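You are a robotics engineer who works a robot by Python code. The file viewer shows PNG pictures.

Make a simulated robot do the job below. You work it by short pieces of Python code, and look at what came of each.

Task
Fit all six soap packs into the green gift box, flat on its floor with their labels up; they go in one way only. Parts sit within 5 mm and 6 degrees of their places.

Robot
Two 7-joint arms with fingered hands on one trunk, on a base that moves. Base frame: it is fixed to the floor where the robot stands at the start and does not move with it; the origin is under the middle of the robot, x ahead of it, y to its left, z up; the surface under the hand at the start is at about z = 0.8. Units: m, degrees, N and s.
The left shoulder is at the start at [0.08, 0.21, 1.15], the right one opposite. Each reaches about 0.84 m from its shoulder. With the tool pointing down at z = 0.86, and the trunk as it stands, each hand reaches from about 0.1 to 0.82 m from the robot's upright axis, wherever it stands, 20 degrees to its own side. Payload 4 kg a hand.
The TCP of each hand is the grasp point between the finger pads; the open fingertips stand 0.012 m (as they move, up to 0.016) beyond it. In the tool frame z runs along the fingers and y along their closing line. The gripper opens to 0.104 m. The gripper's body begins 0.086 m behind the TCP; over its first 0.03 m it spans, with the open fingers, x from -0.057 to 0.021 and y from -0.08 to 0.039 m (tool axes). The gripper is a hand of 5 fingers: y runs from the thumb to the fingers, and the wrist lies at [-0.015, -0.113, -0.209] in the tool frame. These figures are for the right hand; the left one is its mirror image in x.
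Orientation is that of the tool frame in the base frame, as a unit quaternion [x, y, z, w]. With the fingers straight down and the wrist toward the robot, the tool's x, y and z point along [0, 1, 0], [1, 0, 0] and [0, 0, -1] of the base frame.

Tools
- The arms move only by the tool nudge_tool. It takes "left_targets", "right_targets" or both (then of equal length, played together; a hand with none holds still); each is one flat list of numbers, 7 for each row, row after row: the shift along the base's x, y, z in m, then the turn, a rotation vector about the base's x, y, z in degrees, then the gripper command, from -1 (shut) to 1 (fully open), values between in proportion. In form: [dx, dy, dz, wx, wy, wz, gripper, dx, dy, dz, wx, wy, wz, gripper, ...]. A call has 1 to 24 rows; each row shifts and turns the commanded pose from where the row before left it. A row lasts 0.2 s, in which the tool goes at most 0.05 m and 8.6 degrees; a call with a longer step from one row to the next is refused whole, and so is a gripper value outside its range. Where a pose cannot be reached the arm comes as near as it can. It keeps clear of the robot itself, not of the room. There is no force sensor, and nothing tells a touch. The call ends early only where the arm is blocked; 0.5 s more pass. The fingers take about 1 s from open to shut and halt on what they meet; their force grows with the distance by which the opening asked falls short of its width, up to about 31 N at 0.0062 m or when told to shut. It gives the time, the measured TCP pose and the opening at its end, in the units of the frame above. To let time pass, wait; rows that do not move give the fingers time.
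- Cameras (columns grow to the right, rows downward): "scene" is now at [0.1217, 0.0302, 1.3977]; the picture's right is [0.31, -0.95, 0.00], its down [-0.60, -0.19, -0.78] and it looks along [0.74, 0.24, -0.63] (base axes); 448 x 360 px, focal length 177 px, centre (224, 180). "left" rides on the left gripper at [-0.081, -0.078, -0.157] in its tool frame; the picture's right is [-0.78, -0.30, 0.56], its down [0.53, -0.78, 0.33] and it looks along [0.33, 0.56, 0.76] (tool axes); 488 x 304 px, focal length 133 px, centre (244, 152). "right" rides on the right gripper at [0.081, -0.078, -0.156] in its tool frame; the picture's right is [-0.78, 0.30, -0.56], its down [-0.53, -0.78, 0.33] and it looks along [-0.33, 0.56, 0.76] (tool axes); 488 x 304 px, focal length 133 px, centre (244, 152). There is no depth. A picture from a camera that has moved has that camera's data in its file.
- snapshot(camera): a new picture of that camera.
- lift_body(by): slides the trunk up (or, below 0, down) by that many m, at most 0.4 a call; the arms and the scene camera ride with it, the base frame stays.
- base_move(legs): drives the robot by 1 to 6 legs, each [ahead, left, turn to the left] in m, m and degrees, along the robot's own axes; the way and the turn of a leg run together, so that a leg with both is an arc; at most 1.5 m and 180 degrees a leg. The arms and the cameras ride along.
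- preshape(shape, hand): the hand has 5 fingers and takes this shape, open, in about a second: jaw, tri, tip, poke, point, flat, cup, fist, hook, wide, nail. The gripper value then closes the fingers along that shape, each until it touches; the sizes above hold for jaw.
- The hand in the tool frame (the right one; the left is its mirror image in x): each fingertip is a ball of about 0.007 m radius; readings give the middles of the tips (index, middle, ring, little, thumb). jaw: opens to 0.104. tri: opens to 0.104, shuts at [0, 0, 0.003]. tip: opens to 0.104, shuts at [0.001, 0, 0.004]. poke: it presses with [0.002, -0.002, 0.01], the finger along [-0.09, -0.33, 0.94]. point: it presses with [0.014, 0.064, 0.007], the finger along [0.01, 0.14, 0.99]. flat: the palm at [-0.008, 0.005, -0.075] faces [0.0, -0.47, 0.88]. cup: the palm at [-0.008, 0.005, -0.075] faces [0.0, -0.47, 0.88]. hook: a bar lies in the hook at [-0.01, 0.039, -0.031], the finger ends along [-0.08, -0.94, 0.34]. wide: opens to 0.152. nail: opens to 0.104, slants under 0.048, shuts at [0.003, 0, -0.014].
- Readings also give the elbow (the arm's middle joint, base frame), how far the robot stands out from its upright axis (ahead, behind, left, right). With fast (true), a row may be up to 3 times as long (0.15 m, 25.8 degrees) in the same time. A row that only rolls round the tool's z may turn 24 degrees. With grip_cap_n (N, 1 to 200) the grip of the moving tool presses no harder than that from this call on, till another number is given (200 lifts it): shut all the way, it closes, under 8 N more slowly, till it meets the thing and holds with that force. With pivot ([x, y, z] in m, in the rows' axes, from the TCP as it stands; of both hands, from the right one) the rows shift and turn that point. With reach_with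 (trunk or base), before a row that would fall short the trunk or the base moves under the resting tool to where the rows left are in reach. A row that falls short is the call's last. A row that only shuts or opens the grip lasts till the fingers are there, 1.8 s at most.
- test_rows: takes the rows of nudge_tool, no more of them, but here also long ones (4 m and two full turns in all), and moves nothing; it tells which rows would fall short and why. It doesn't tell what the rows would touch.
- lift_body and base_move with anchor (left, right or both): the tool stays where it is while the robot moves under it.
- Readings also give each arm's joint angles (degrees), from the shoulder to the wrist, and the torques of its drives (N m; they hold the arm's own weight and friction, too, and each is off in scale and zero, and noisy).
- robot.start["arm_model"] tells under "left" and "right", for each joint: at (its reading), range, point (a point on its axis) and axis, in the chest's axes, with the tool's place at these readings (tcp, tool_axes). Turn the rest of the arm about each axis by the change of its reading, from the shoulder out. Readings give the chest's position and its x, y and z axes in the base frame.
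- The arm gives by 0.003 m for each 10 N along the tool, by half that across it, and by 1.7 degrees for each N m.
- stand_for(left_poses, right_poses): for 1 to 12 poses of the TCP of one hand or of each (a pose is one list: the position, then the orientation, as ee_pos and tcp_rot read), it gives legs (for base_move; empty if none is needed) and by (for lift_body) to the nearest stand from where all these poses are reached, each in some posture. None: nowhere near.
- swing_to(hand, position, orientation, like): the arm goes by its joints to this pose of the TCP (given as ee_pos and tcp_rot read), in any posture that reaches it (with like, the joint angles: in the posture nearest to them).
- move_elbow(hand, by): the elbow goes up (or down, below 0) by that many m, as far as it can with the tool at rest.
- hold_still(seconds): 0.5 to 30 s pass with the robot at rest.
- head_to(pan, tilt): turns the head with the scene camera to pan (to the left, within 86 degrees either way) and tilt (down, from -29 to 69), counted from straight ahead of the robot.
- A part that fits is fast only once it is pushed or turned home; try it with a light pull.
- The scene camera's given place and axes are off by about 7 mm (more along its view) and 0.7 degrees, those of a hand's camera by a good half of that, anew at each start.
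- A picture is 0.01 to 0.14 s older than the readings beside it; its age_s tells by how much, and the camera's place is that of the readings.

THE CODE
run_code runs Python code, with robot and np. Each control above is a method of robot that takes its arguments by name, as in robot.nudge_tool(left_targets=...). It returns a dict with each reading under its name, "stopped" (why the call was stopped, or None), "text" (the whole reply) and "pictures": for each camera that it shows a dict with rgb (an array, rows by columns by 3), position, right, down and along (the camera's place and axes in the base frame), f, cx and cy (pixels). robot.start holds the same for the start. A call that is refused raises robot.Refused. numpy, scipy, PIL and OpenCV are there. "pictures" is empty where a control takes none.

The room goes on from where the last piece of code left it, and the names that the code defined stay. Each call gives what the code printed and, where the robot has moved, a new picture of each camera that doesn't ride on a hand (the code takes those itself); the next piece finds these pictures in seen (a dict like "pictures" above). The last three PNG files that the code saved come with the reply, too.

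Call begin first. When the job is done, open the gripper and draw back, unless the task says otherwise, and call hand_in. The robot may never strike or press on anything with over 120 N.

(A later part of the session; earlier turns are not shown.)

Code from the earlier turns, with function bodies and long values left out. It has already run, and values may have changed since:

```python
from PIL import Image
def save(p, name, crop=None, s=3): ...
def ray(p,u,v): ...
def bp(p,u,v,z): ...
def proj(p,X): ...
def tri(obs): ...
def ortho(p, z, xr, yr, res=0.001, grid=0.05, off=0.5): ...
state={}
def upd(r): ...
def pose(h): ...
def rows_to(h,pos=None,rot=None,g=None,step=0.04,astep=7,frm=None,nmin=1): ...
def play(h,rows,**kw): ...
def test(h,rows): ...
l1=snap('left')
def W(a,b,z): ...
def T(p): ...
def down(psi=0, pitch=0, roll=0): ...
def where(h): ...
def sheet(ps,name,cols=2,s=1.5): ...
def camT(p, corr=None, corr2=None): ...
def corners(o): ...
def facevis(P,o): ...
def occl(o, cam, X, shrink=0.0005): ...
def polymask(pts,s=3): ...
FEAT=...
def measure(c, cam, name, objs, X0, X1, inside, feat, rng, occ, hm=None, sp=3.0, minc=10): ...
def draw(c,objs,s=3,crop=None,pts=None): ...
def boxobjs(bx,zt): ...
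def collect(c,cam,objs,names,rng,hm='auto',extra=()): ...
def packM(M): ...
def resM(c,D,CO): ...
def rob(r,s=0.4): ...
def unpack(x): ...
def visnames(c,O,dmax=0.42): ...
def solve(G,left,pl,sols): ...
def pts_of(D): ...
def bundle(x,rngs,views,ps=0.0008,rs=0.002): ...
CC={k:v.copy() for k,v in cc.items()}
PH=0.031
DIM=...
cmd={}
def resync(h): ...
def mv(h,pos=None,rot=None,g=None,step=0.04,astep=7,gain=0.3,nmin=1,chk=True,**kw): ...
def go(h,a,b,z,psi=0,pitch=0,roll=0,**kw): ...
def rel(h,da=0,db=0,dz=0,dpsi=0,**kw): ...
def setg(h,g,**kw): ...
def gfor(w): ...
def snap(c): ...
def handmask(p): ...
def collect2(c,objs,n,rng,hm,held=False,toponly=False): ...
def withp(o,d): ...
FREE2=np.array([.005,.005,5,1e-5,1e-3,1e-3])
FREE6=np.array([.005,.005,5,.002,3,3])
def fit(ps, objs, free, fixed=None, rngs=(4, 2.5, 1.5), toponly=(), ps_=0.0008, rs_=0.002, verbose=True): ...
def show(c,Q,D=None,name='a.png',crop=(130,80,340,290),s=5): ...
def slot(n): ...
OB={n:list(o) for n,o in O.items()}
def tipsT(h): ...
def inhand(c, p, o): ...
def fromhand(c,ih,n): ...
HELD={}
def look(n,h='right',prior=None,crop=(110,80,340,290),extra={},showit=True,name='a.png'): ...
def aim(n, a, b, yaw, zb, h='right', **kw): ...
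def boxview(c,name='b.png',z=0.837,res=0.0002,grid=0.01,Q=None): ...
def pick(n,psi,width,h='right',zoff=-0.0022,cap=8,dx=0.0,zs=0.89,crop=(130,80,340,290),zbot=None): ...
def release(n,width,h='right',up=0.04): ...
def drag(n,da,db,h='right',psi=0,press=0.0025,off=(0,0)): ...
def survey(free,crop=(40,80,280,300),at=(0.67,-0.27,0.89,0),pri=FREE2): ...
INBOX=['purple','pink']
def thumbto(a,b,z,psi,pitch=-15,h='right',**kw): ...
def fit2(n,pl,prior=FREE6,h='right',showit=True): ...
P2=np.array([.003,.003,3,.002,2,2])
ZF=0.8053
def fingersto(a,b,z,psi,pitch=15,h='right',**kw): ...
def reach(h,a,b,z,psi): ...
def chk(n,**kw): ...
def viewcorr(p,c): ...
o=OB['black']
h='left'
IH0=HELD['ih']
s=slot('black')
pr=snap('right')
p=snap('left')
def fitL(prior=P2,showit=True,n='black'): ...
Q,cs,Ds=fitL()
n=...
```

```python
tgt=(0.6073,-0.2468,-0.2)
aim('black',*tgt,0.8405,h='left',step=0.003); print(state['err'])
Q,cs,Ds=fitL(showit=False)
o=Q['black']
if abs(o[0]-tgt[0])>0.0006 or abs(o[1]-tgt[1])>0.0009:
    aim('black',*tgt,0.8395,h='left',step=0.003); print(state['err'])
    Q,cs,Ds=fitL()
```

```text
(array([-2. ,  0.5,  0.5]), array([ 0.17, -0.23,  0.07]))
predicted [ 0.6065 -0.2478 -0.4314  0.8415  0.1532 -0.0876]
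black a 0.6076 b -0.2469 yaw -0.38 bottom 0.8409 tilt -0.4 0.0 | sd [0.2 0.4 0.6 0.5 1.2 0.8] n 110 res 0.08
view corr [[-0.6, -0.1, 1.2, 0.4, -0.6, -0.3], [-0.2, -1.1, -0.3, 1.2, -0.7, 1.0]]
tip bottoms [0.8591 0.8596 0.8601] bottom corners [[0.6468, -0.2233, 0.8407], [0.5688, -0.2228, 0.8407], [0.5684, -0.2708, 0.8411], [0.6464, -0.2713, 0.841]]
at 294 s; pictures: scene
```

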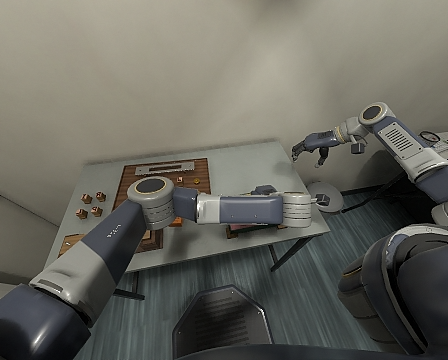

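```python
p_prev=HELD['p']
aim('black',*tgt,0.8325,h='left',step=0.002); print(state['err'],state['left_joint torques'])
Q,cs,Ds=fitL(prior=FREE6)
sheet([p_prev['rgb'][120:250,190:320],HELD['p']['rgb'][120:250,190:320]],'c.png',s=6)
```

```text
(array([-2.1,  0.9, -0.3]), array([ 0.11, -0.13,  0.3 ])) [-0.47, 13.65, 5.49, 3.55, -0.77, -0.23, 0.31]
predicted [ 0.6057 -0.2487  0.0607  0.8335 -0.5087  0.1845]
black a 0.6071 b -0.2466 yaw 0.34 bottom 0.8334 tilt -0.2 0.3 | sd [0.3 0.4 0.7 0.5 1.4 1. ] n 102 res 0.11
view corr [[-2.1, 0.6, 1.8, -0.3, -1.3, -0.8], [-0.2, -1.1, -0.5, 0.8, -0.6, 1.0]]
tip bottoms [0.8499 0.8503 0.8509] bottom corners [[0.6459, -0.2224, 0.8331], [0.5679, -0.2228, 0.8335], [0.5682, -0.2708, 0.8337], [0.6462, -0.2704, 0.8333]]
at 295 s; pictures: scene, a.png, b.png, c.png
```

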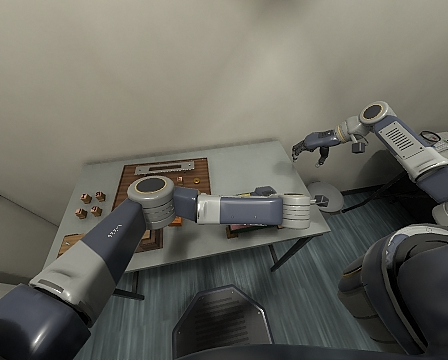

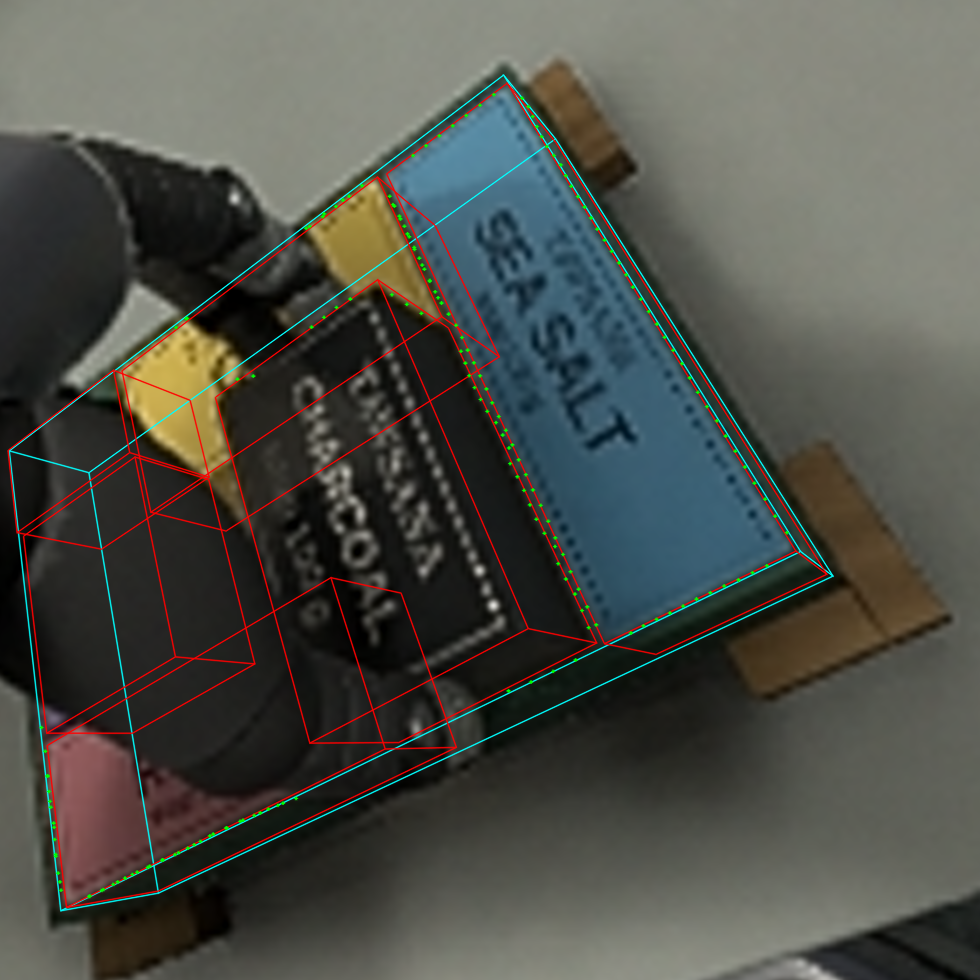

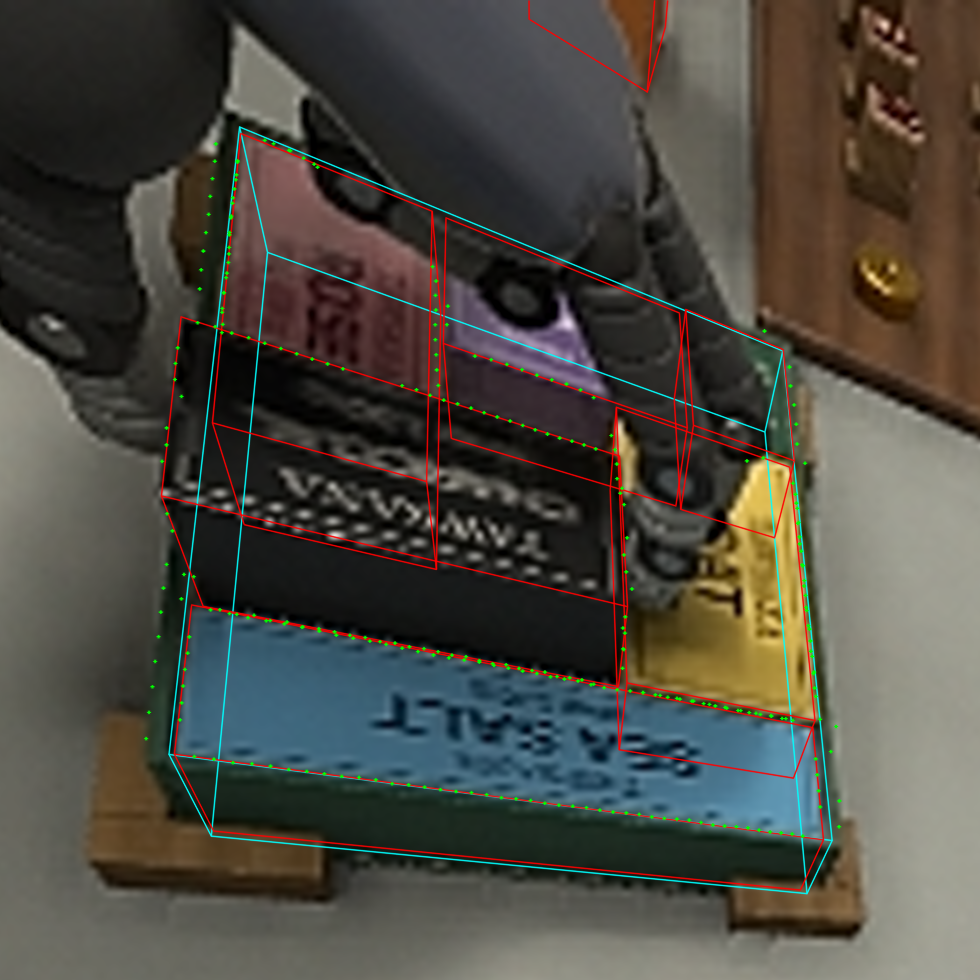

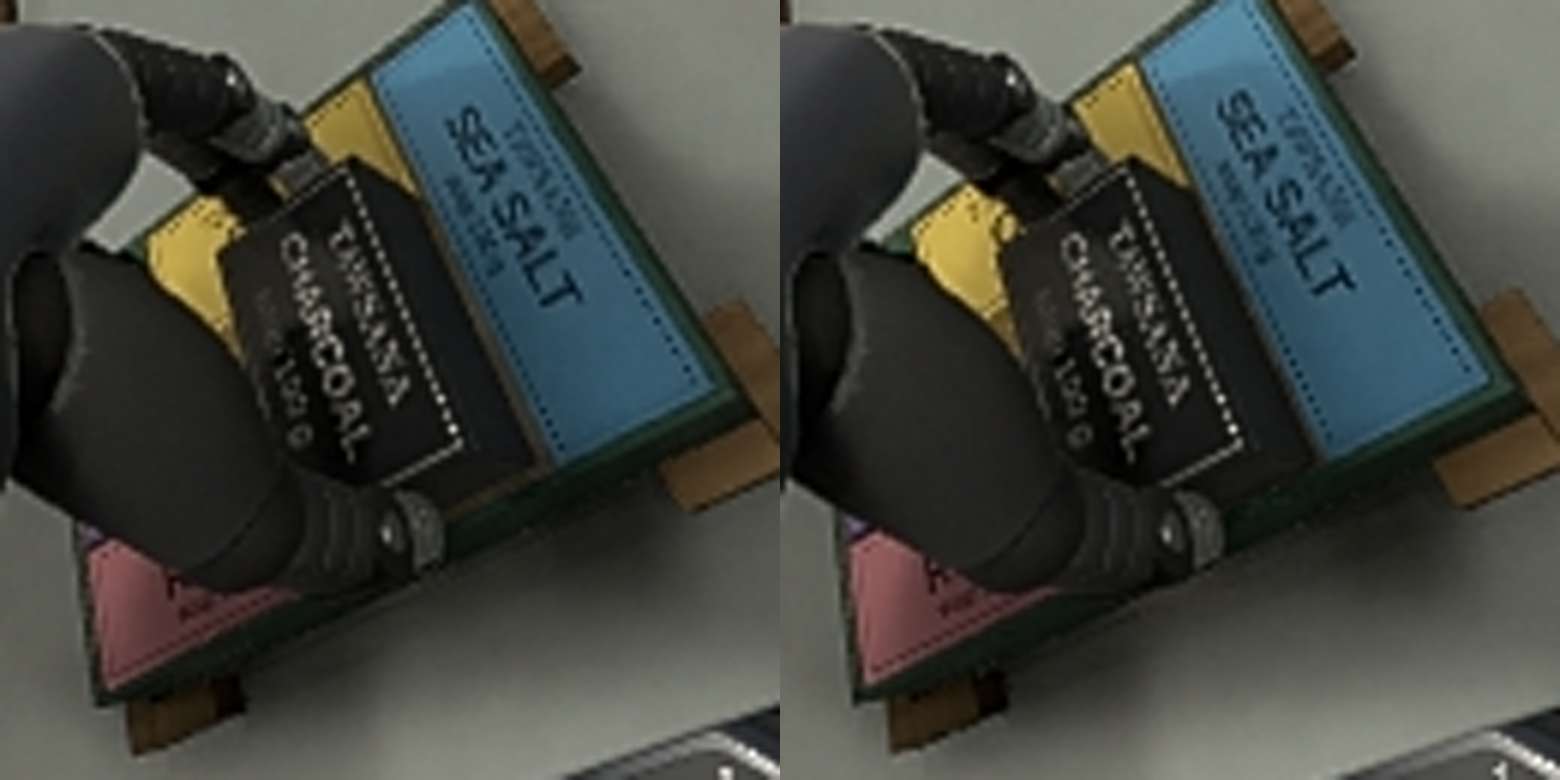

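```python
aim('black',0.6072,-0.2473,-0.2,0.8215,h='left',step=0.003); print(state['err'],state['left_joint torques'])
Q,cs,Ds=fitL(prior=P2,showit=False)
p1=release('black',0.079,h='left',up=0.05)
pr=snap('right'); save(pr,'a.png',(70,0,210,140),7)
go('left',0.66,-0.08,0.93,-20)
go('left',0.68,0.25,1.00,0)
go('right',0.69,-0.30,0.89,0); p=snap('right')
Q,cs,Ds=fit([p],OB,{'black':FREE2},toponly=INBOX,rngs=(2,1.5)); boxview(cs[0]);
```

```text
(array([-1.6,  0.6,  1.9]), array([ 0.2 , -0.07,  0.43])) [0.11, 13.79, 5.05, 3.56, -0.82, -0.05, 0.26]
predicted [ 0.6067 -0.2488 -0.2347  0.823  -0.1343  0.449 ]
black a 0.6068 b -0.2474 yaw 0.98 bottom 0.8226 tilt 0.0 -0.6 | sd [0.3 0.7 1.  0.7 1.7 1.1] n 54 res 0.20
view corr [[-0.1, 0.7, 1.3, -0.6, -0.2, -1.8], [-0.0, -0.8, -0.5, 1.5, -0.9, 0.6]]
tip bottoms [0.8401 0.8405 0.8413] bottom corners [[0.6455, -0.2227, 0.8231], [0.5675, -0.2241, 0.8222], [0.5684, -0.2721, 0.8222], [0.6463, -0.2707, 0.8231]]
widths 0.0751 0.0878
black a 0.6095 b -0.2487 yaw 0.65 bottom 0.8053 tilt 0.0 -0.0 | sd [0.2 0.2 0.5 0.  0.  0. ] n 72 res 0.26
view corr [[0.8, 0.4, 0.2, 0.5, 0.4, -1.3]]
at 307 s; pictures: scene, a.png, b.png
```

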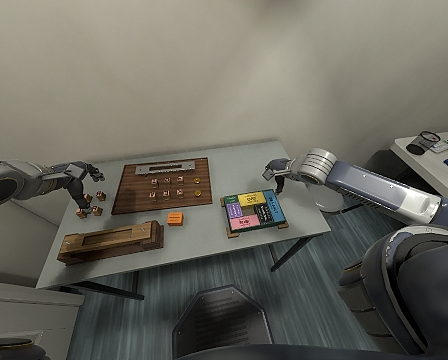

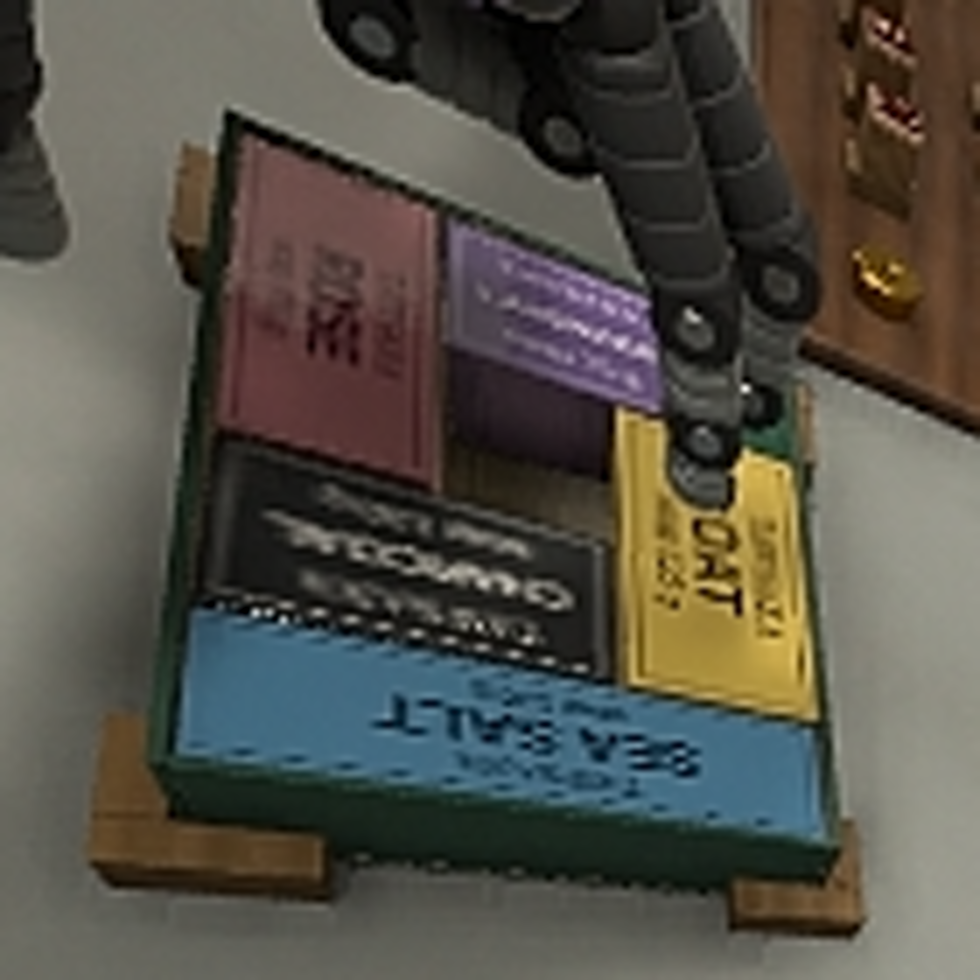

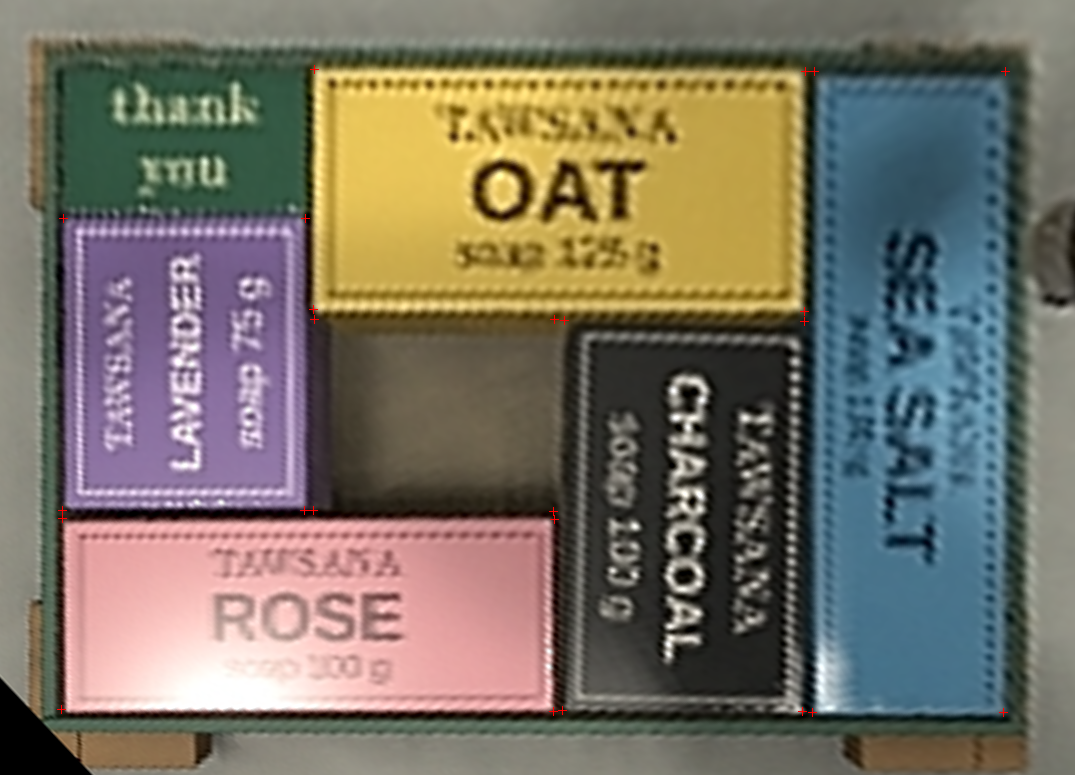

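```python
OB['black']=[0.606,-0.248,0.0,*DIM['black'],ZF,ZF+PH]; INBOX.append('black')
go('left',0.66,0.40,1.02,0)
rel('right',dz=0.01)
Q,cs,Ds=pick('orange',OB['orange'][2]-90,0.038,cap=7,zs=0.90)
sheet([HELD['pg']['rgb'][120:240,170:300],HELD['p']['rgb'][120:240,170:300]],'b.png',s=6); where('right')
```

```text
orange a 0.6513 b 0.0685 yaw 79.77 bottom 0.8016 tilt -0.0 -0.0 | sd [0.8 0.8 1.5 0.  0.  0. ] n 40 res 0.18
view corr [[-0.2, 0.2, -0.0, -0.5, -0.4, 0.5]]
(array([ 0.3, -1.1,  0.5]), array([-0.06,  0.1 ,  0.15]))
[[0.6863 0.0705 0.8261]
 [0.6844 0.053  0.8272]
 [0.6155 0.0739 0.8285]]
width 0.0336
[[0.6755 0.0725 0.8268]
 [0.6721 0.0542 0.8269]
 [0.6241 0.0725 0.8279]]
orange a 0.6494 b 0.0698 yaw 81.63 bottom 0.8016 tilt -0.0 -0.0 | sd [1.  1.  1.6 0.  0.  0. ] n 36 res 0.28
view corr [[0.2, -0.1, -0.1, 0.1, -0.1, 0.1]]
orange a 0.6490 b 0.0701 yaw 81.65 bottom 0.8607 tilt -0.8 0.2 | sd [0.9 1.  1.6 1.6 1.  1.5] n 33 res 0.06
view corr [[-0.2, 0.4, -0.2, -0.9, -0.3, 0.7]]
tip bottoms [0.8767 0.8774 0.8786] width 0.0314 slot [ 0.627  -0.1966 89.802 ]
right T [0.6523 0.0693 0.8887] psi -10.1 z [-0.003  0.001 -1.   ] w 0.0314 J [-8.1, 65.8, -84.9, 90.4, 29.2, -103.6, 100.3] elbow [ 0.587 -0.222  1.063]
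at 318 s; pictures: scene, a.png, b.png
```

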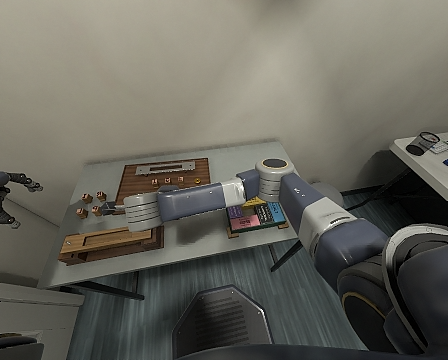

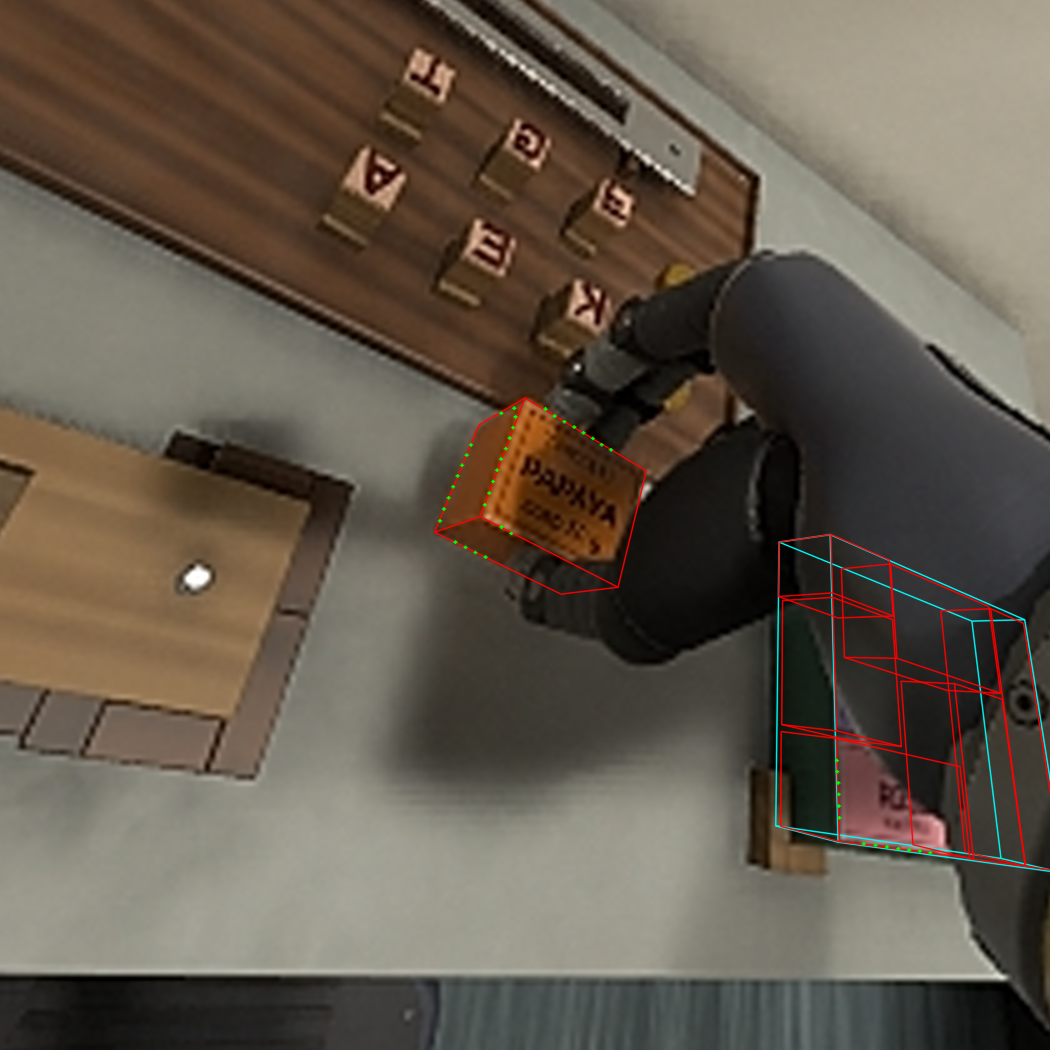

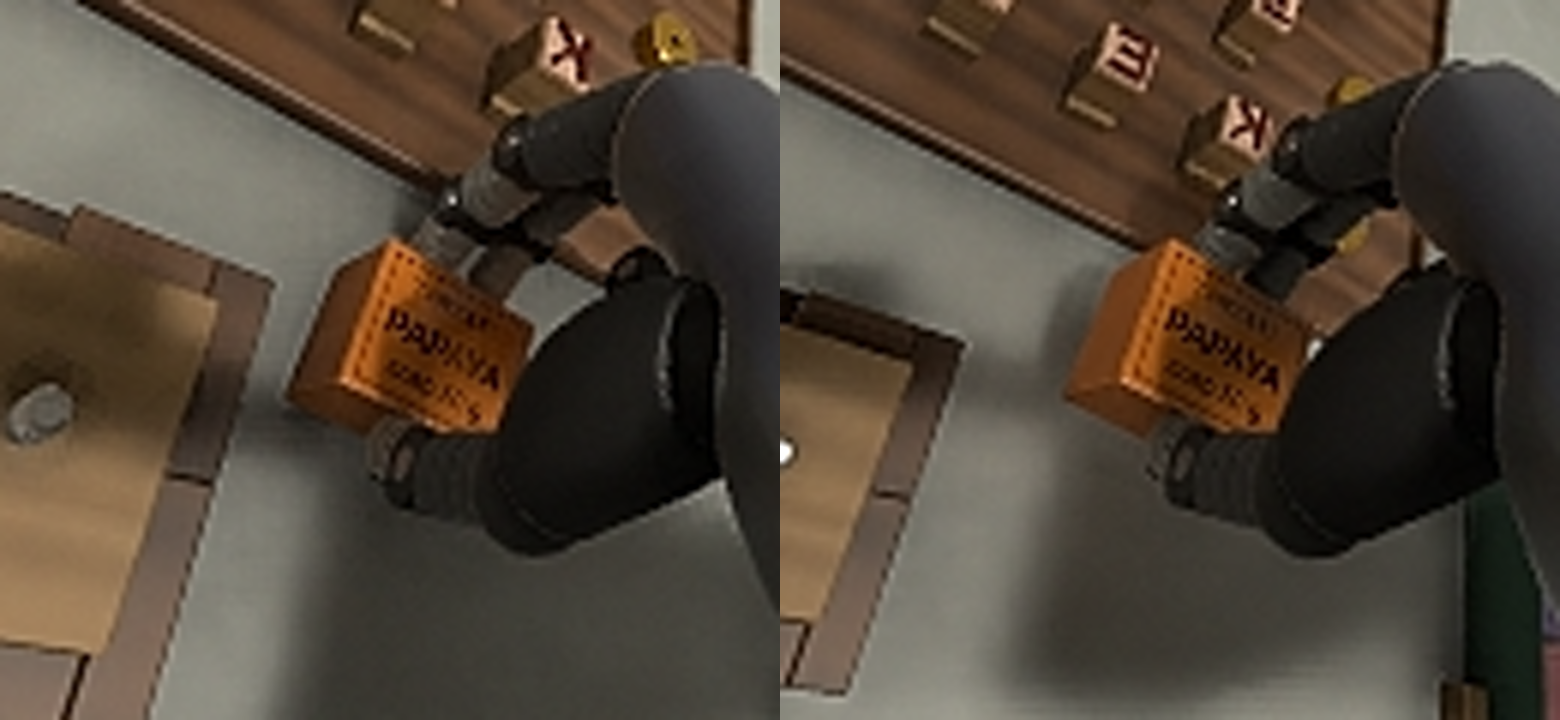

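```python
tgt=(0.6268,-0.1974,89.9)
aim('orange',*tgt,0.864,step=0.025); aim('orange',*tgt,0.844,step=0.008); print(state['err']); where('right')
go('left',0.73,0.06,0.93,-45); where('left')
def fitR(n,prior=P2,showit=True):
    pl=snap('left'); p=snap('right'); p['held']=True; h='right'
    OB[n]=fromhand(camT(p,CC[h]),HELD['ih'],n); print('predicted',np.array(OB[n])[[0,1,2,5,7,8]])
    Q,cs,Ds=fit([p,pl],OB,{n:prior},fixed=['box','inner','pink','purple','yellow','blue'],toponly=INBOX,rngs=(3,2,1.5),ps_=0.0012)
    HELD['ih']=inhand(cs[0],p,Q[n]); HELD['o']=Q[n]; HELD['cmd']=cmd[h]; HELD['p']=p; OB[n]=Q[n]
    print('tip bottoms',np.round(tipsT(h)[:,2]-0.007,4),'bottom corners',np.round(corners(Q[n])[:4],4).tolist())
    if showit:
        show(cs[0],Q,Ds[0],crop=(160,110,300,250),s=7); show(cs[1],Q,Ds[1],name='b.png',crop=(300,0,440,140),s=7)
    return Q,cs,Ds
FEAT['orange']=(1.3,-1.0,-0.3)
Q,cs,Ds=fitR('orange',FREE6)
```

```text
(array([-0.2,  0. ,  0.7]), array([ 0.26, -0.03, -0.42]))
right T [ 0.6294 -0.1985  0.8718] psi -2.3 z [-0.001  0.004 -1.   ] w 0.0316 J [61.9, 69.4, -111.9, 127.5, 24.2, -76.7, 78.5] elbow [ 0.433 -0.498  1.09 ]
left T [0.729  0.0618 0.9314] psi -45.0 z [ 0.003  0.003 -1.   ] w 0.0878 J [46.6, 70.2, -84.1, 102.0, 65.9, -62.8, 8.8] elbow [0.491 0.399 1.088]
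predicted [ 0.6277 -0.1984 89.9157  0.843  -0.7233  0.0056]
orange a 0.6264 b -0.2003 yaw 90.73 bottom 0.8426 tilt -1.9 -0.2 | sd [0.3 0.5 0.8 0.5 0.6 1. ] n 98 res 0.13
view corr [[0.3, 1.7, -0.4, -0.9, -0.1, 0.3], [-0.1, -1.3, 0.1, 1.2, -0.9, -2.7]]
tip bottoms [0.8597 0.8604 0.8614] bottom corners [[0.607, -0.1771, 0.8417], [0.6076, -0.225, 0.8433], [0.6459, -0.2245, 0.8434], [0.6453, -0.1766, 0.8419]]
at 324 s; pictures: scene, a.png, b.png
```

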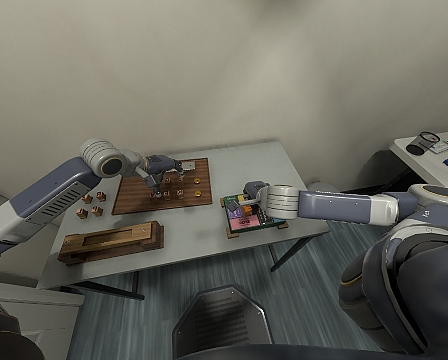

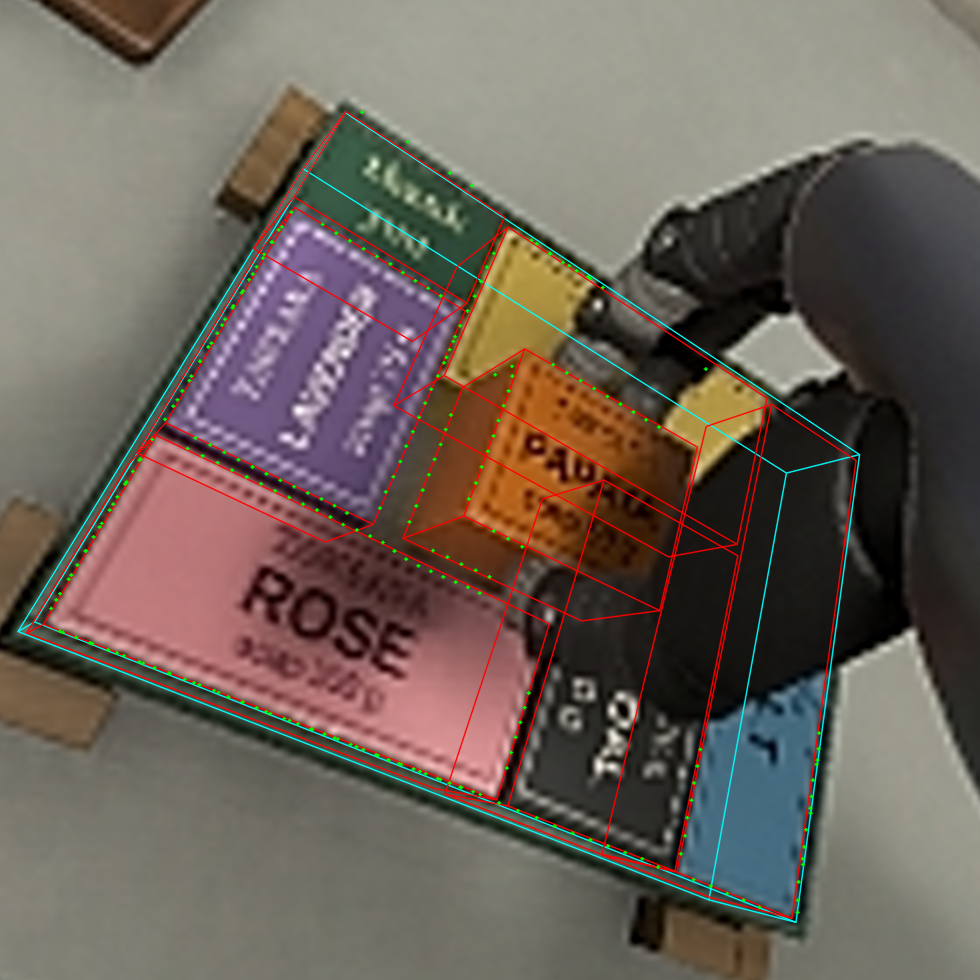

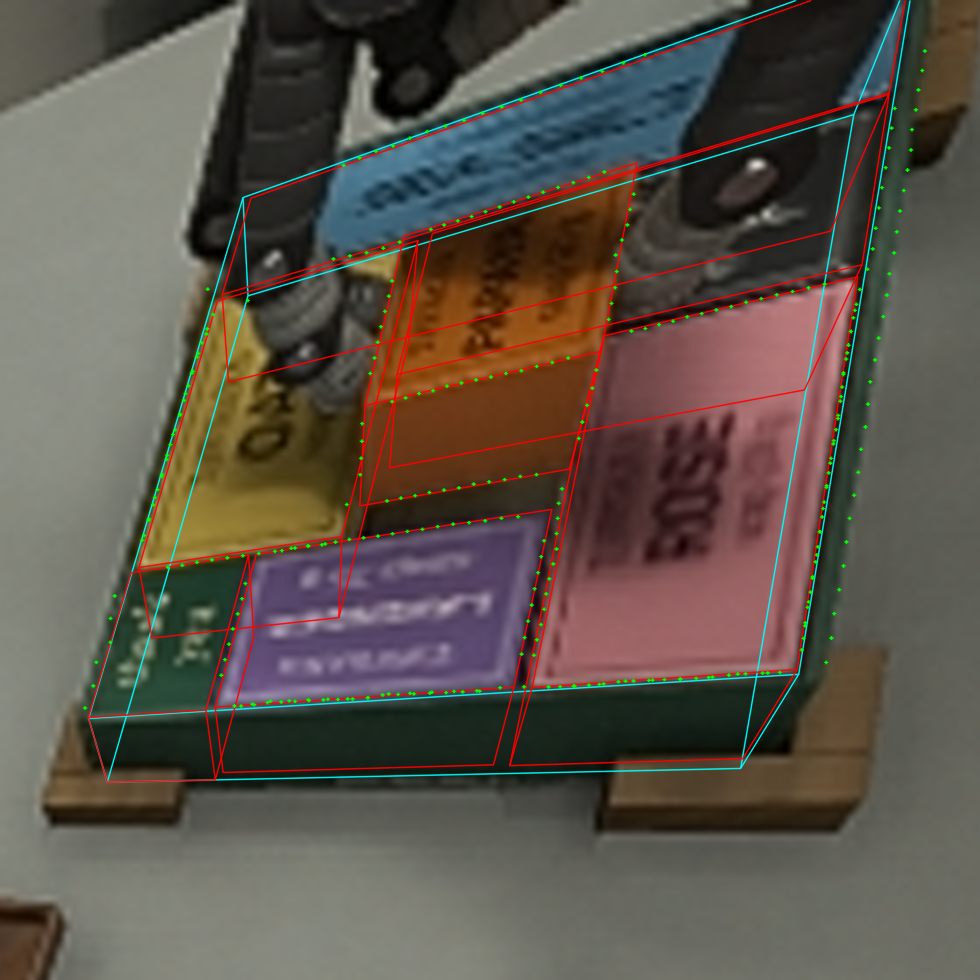

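```python
tgt=(0.6268,-0.1970,89.9)
aim('orange',*tgt,0.8405,step=0.002)
Q,cs,Ds=fitR('orange',P2,showit=False); o=Q['orange']
if abs(o[0]-tgt[0])>0.001 or abs(o[1]-tgt[1])>0.0012:
    aim('orange',*tgt,0.840,step=0.002); Q,cs,Ds=fitR('orange',P2,showit=False); o=Q['orange']
if abs(o[0]-tgt[0])<0.0012 and abs(o[1]-tgt[1])<0.0015:
    aim('orange',*tgt,0.832,step=0.002); print(state['err']); Q,cs,Ds=fitR('orange',FREE6)
```

```text
predicted [ 0.6267 -0.1977 89.9052  0.8415 -1.8498 -0.1384]
orange a 0.6272 b -0.1981 yaw 89.66 bottom 0.8416 tilt -2.6 0.2 | sd [0.3 0.5 0.8 0.5 0.6 1. ] n 95 res 0.14
view corr [[0.3, -0.2, 0.6, 0.1, 0.1, 0.3], [-0.7, -2.2, 0.1, 2.5, -0.9, -2.6]]
tip bottoms [0.8578 0.8584 0.8596] bottom corners [[0.6081, -0.1747, 0.8406], [0.6078, -0.2226, 0.8428], [0.6461, -0.2229, 0.8426], [0.6464, -0.1749, 0.8405]]
(array([ 0.4, -1. , -0.5]), array([ 0.2 ,  0.06, -0.25]))
predicted [ 0.6261 -0.1954 89.6619  0.8321 -2.5632  0.3874]
orange a 0.6266 b -0.1966 yaw 89.35 bottom 0.8311 tilt -2.4 -0.3 | sd [0.4 0.5 1.  0.6 0.7 1.4] n 78 res 0.16
view corr [[0.9, 0.3, 1.5, 0.3, 0.2, 0.4], [-0.7, -2.3, -0.0, 2.2, -0.7, -2.3]]
tip bottoms [0.8473 0.8487 0.8485] bottom corners [[0.6078, -0.1731, 0.83], [0.6072, -0.2211, 0.832], [0.6455, -0.2215, 0.8322], [0.6461, -0.1735, 0.8302]]
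at 326 s; pictures: scene, a.png, b.png
```

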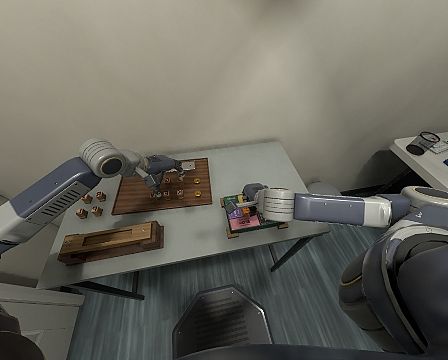

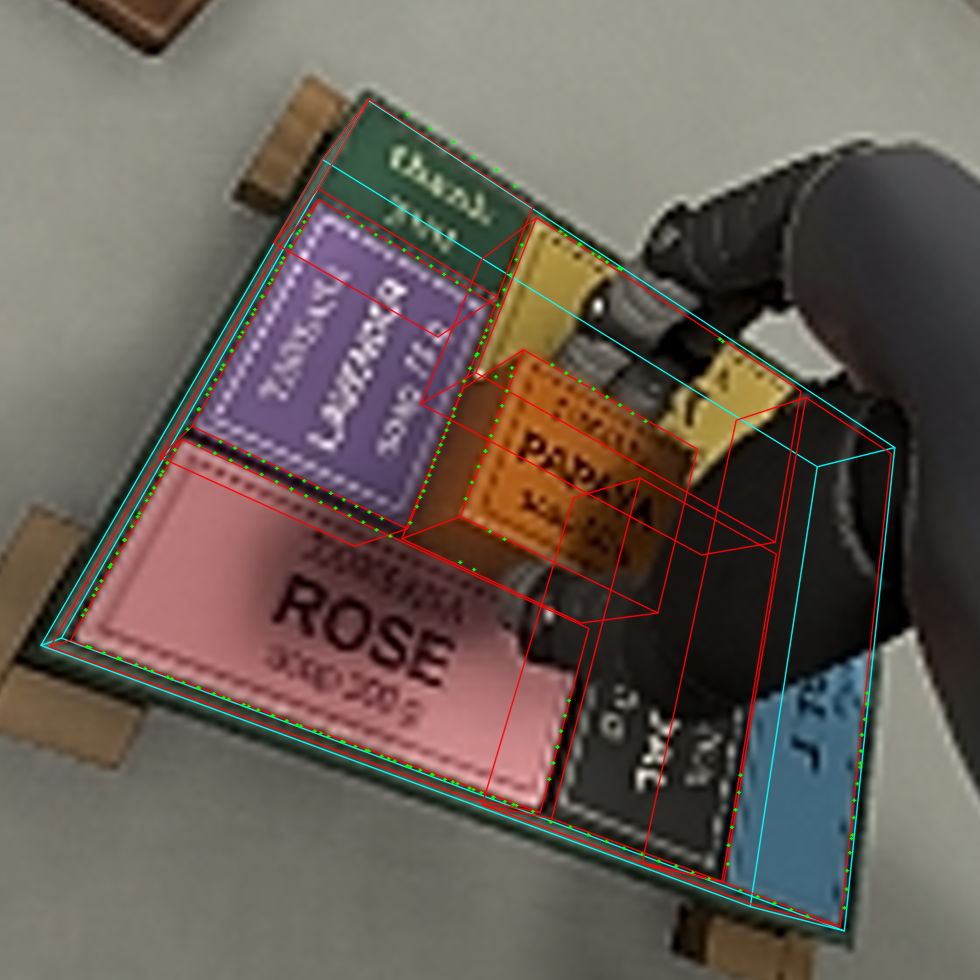

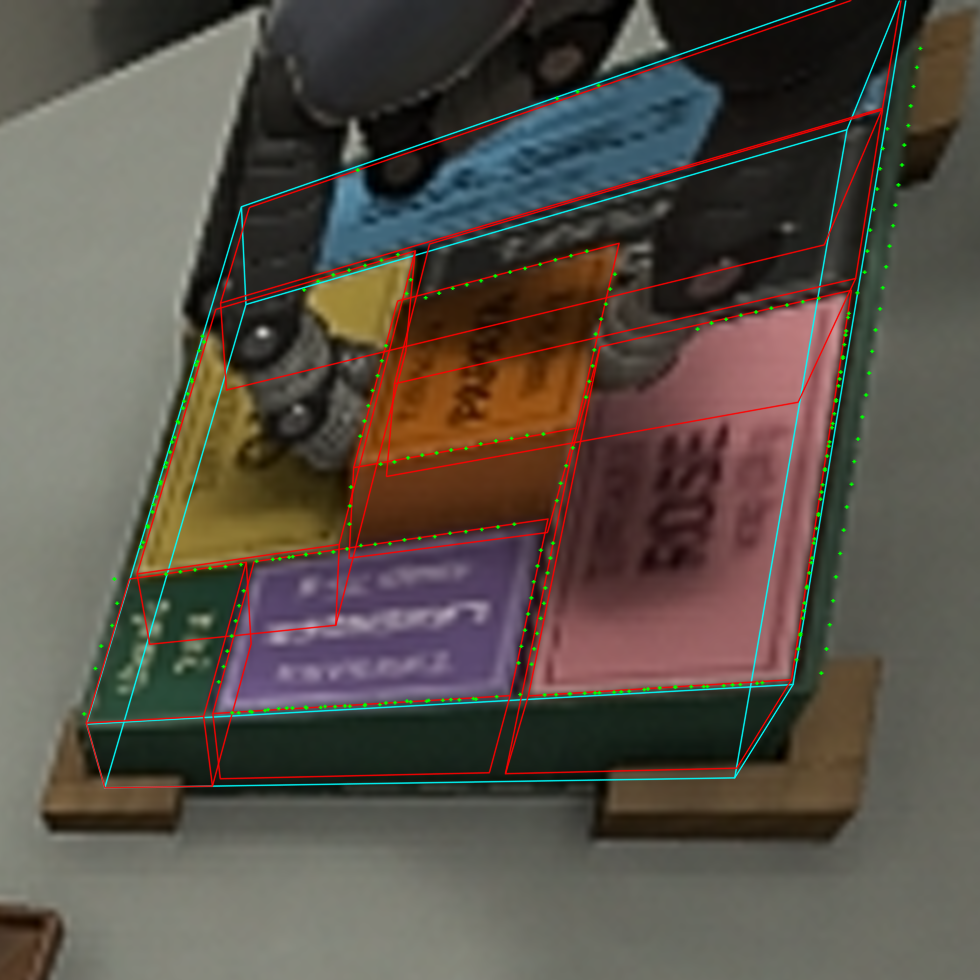

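```python
aim('orange',0.6268,-0.1966,89.7,0.8218,step=0.003); print(state['err'],tipsT('right')[:,2]-0.007)
p1=release('orange',0.038)
go('right',0.69,-0.30,0.89,0); p=snap('right'); pl=snap('left')
INBOX.append('orange')
Q,cs,Ds=fit([p,pl],OB,{n:np.array([.003,.003,3,.002,1,1]) for n in INBOX if n!='black'},fixed=['box','inner'],toponly=INBOX,rngs=(2.5,1.5)); boxview(cs[0])
save(pl,'a.png',(300,0,440,140),7)
```

```text
(array([-0.5, -1.5,  0.5]), array([ 0.2 ,  0.06, -0.09])) [0.839  0.8404 0.8402]
widths 0.0327 0.047
purple a 0.6376 b -0.1463 yaw 0.17 bottom 0.8061 tilt 0.7 -0.3 | sd [0.2 0.2 0.4 0.4 0.6 0.7] n 142 res 0.13
pink a 0.5862 b -0.1710 yaw 90.19 bottom 0.8062 tilt 0.0 0.5 | sd [0.2 0.2 0.2 0.4 0.3 0.8] n 193 res 0.16
blue a 0.6312 b -0.2915 yaw 179.82 bottom 0.8062 tilt -2.1 0.0 | sd [0.2 0.4 0.4 0.5 0.5 0.5] n 192 res 0.16
yellow a 0.6723 b -0.2212 yaw -91.10 bottom 0.8059 tilt -0.8 -0.8 | sd [0.3 0.3 0.3 0.5 0.5 0.8] n 139 res 0.20
orange a 0.6260 b -0.1954 yaw 89.88 bottom 0.8058 tilt -0.8 0.1 | sd [0.3 0.3 0.6 0.5 0.7 0.9] n 95 res 0.14
view corr [[-1.0, 0.5, -0.3, -0.5, -1.4, -1.3], [-0.6, -1.6, -0.1, 3.9, -1.3, -3.7]]
at 333 s; pictures: scene, b.png, a.png
```

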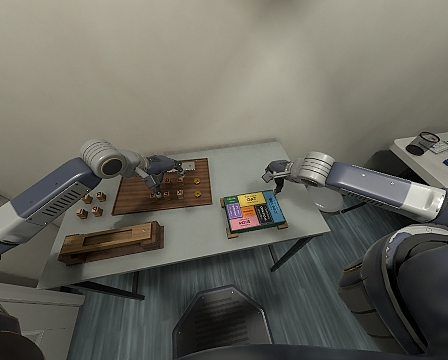

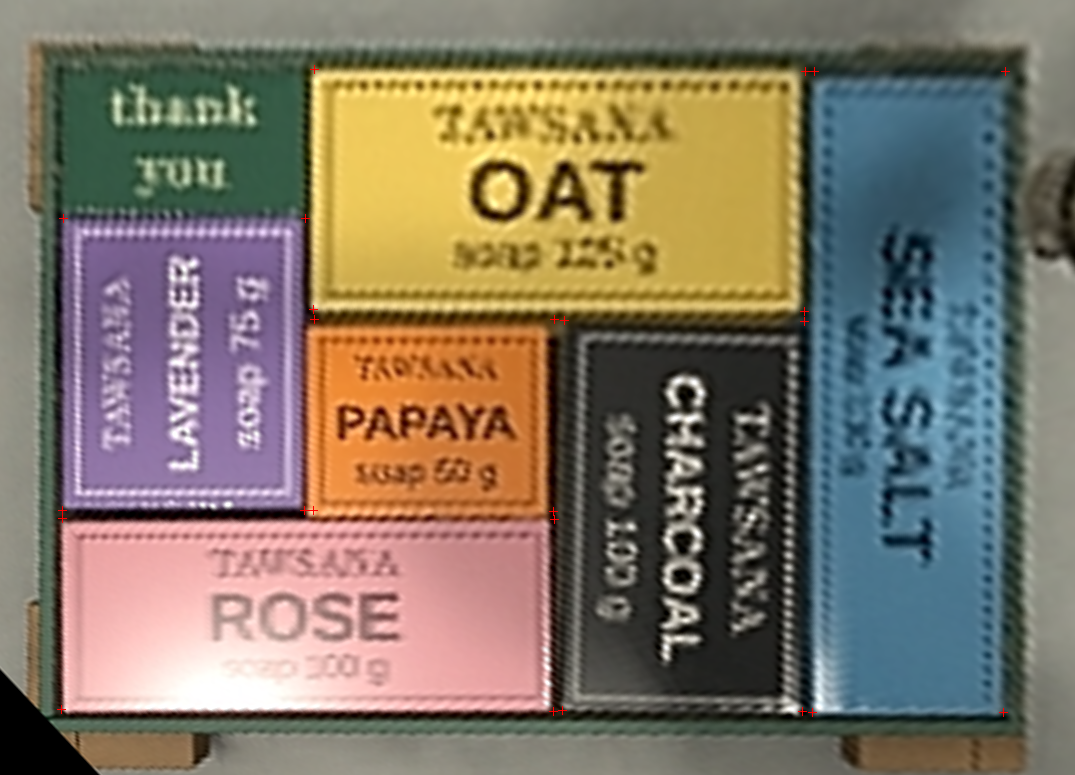

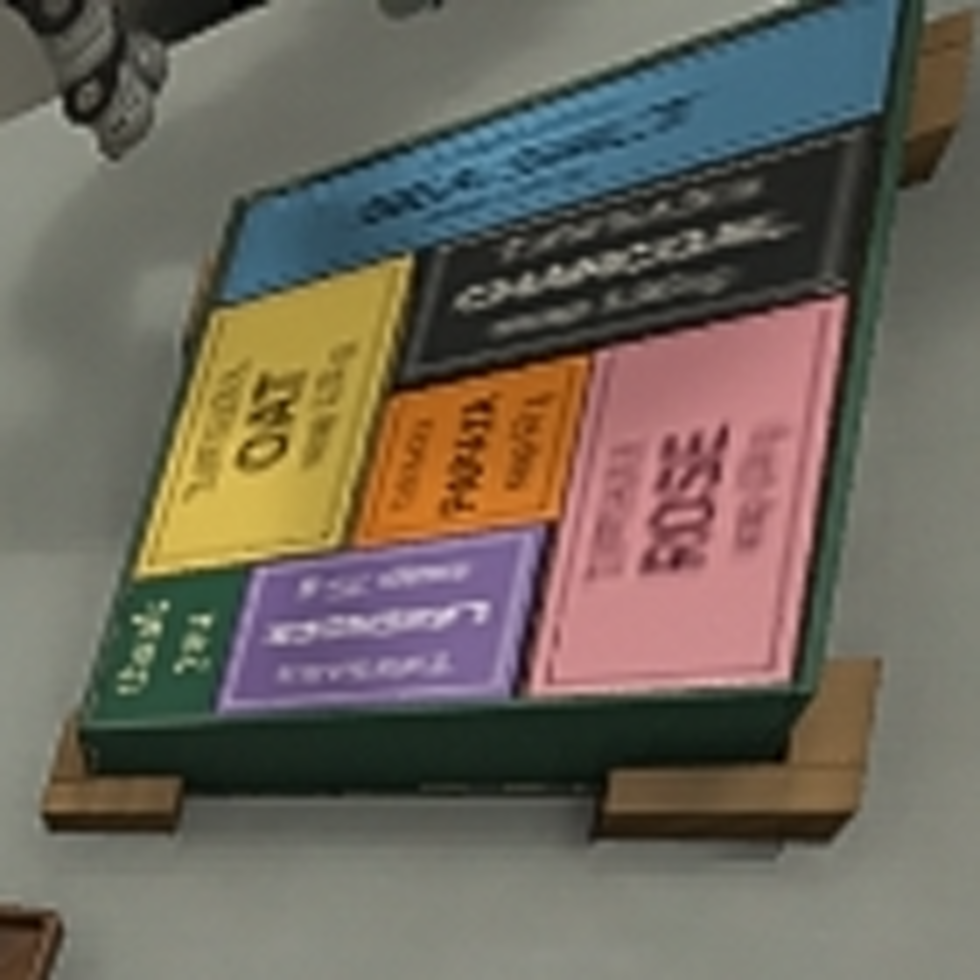

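```python
for n in INBOX:
    o=Q[n]; s=slot(n); print(n,'off mm',np.round((np.array(o[:2])-s[:2])*1000,1),'deg',round((o[2]-s[2]+90)%180-90,1))
rel('right',dz=0.06,g=1.0,grip_cap_n=200); go('right',0.66,-0.42,1.0,10)
rel('left',dz=0.05,g=1.0); go('left',0.66,0.36,1.02,0)
upd(robot.hold_still(seconds=2)); where('left'); where('right')
pr=snap('right'); pl=snap('left'); ps=snap('scene')
save(ps,'a.png',(30,130,340,290),4)
im=[ortho(camT(pr,CC['right']),0.837,(0.53,0.74),(-0.36,-0.08),res=0.0004,grid=0)]
Image.fromarray(im[0]).save('b.png')
sheet([ortho(camT(l1,CC['left']),0.82,(0.52,1.02),(-0.12,0.5),res=0.001),ortho(camT(pl,CC['left']),0.82,(0.52,1.02),(-0.12,0.5),res=0.001)],'c.png',s=1.2)
```

```text
purple off mm [0.4 0.4] deg 0.4
pink off mm [-1.   0.5] deg 0.4
blue off mm [-0.5  0.2] deg 0.0
yellow off mm [0.3 0.6] deg -0.9
black off mm [-0.9 -1.4] deg 0.2
orange off mm [-1.1  1.3] deg 0.1
left T [0.6602 0.3591 1.021 ] psi 0.2 z [ 0.001 -0.002 -1.   ] w 0.1035 J [91.9, 76.7, -70.2, 111.4, 74.4, -77.2, 15.3] elbow [0.286 0.471 1.111]
right T [ 0.6601 -0.4187  1.0005] psi 9.8 z [ 0.002  0.004 -1.   ] w 0.0988 J [96.6, 93.2, -87.2, 108.4, 92.6, -54.5, 2.6] elbow [ 0.256 -0.537  1.202]
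at 340 s; pictures: scene, a.png, b.png, c.png
```

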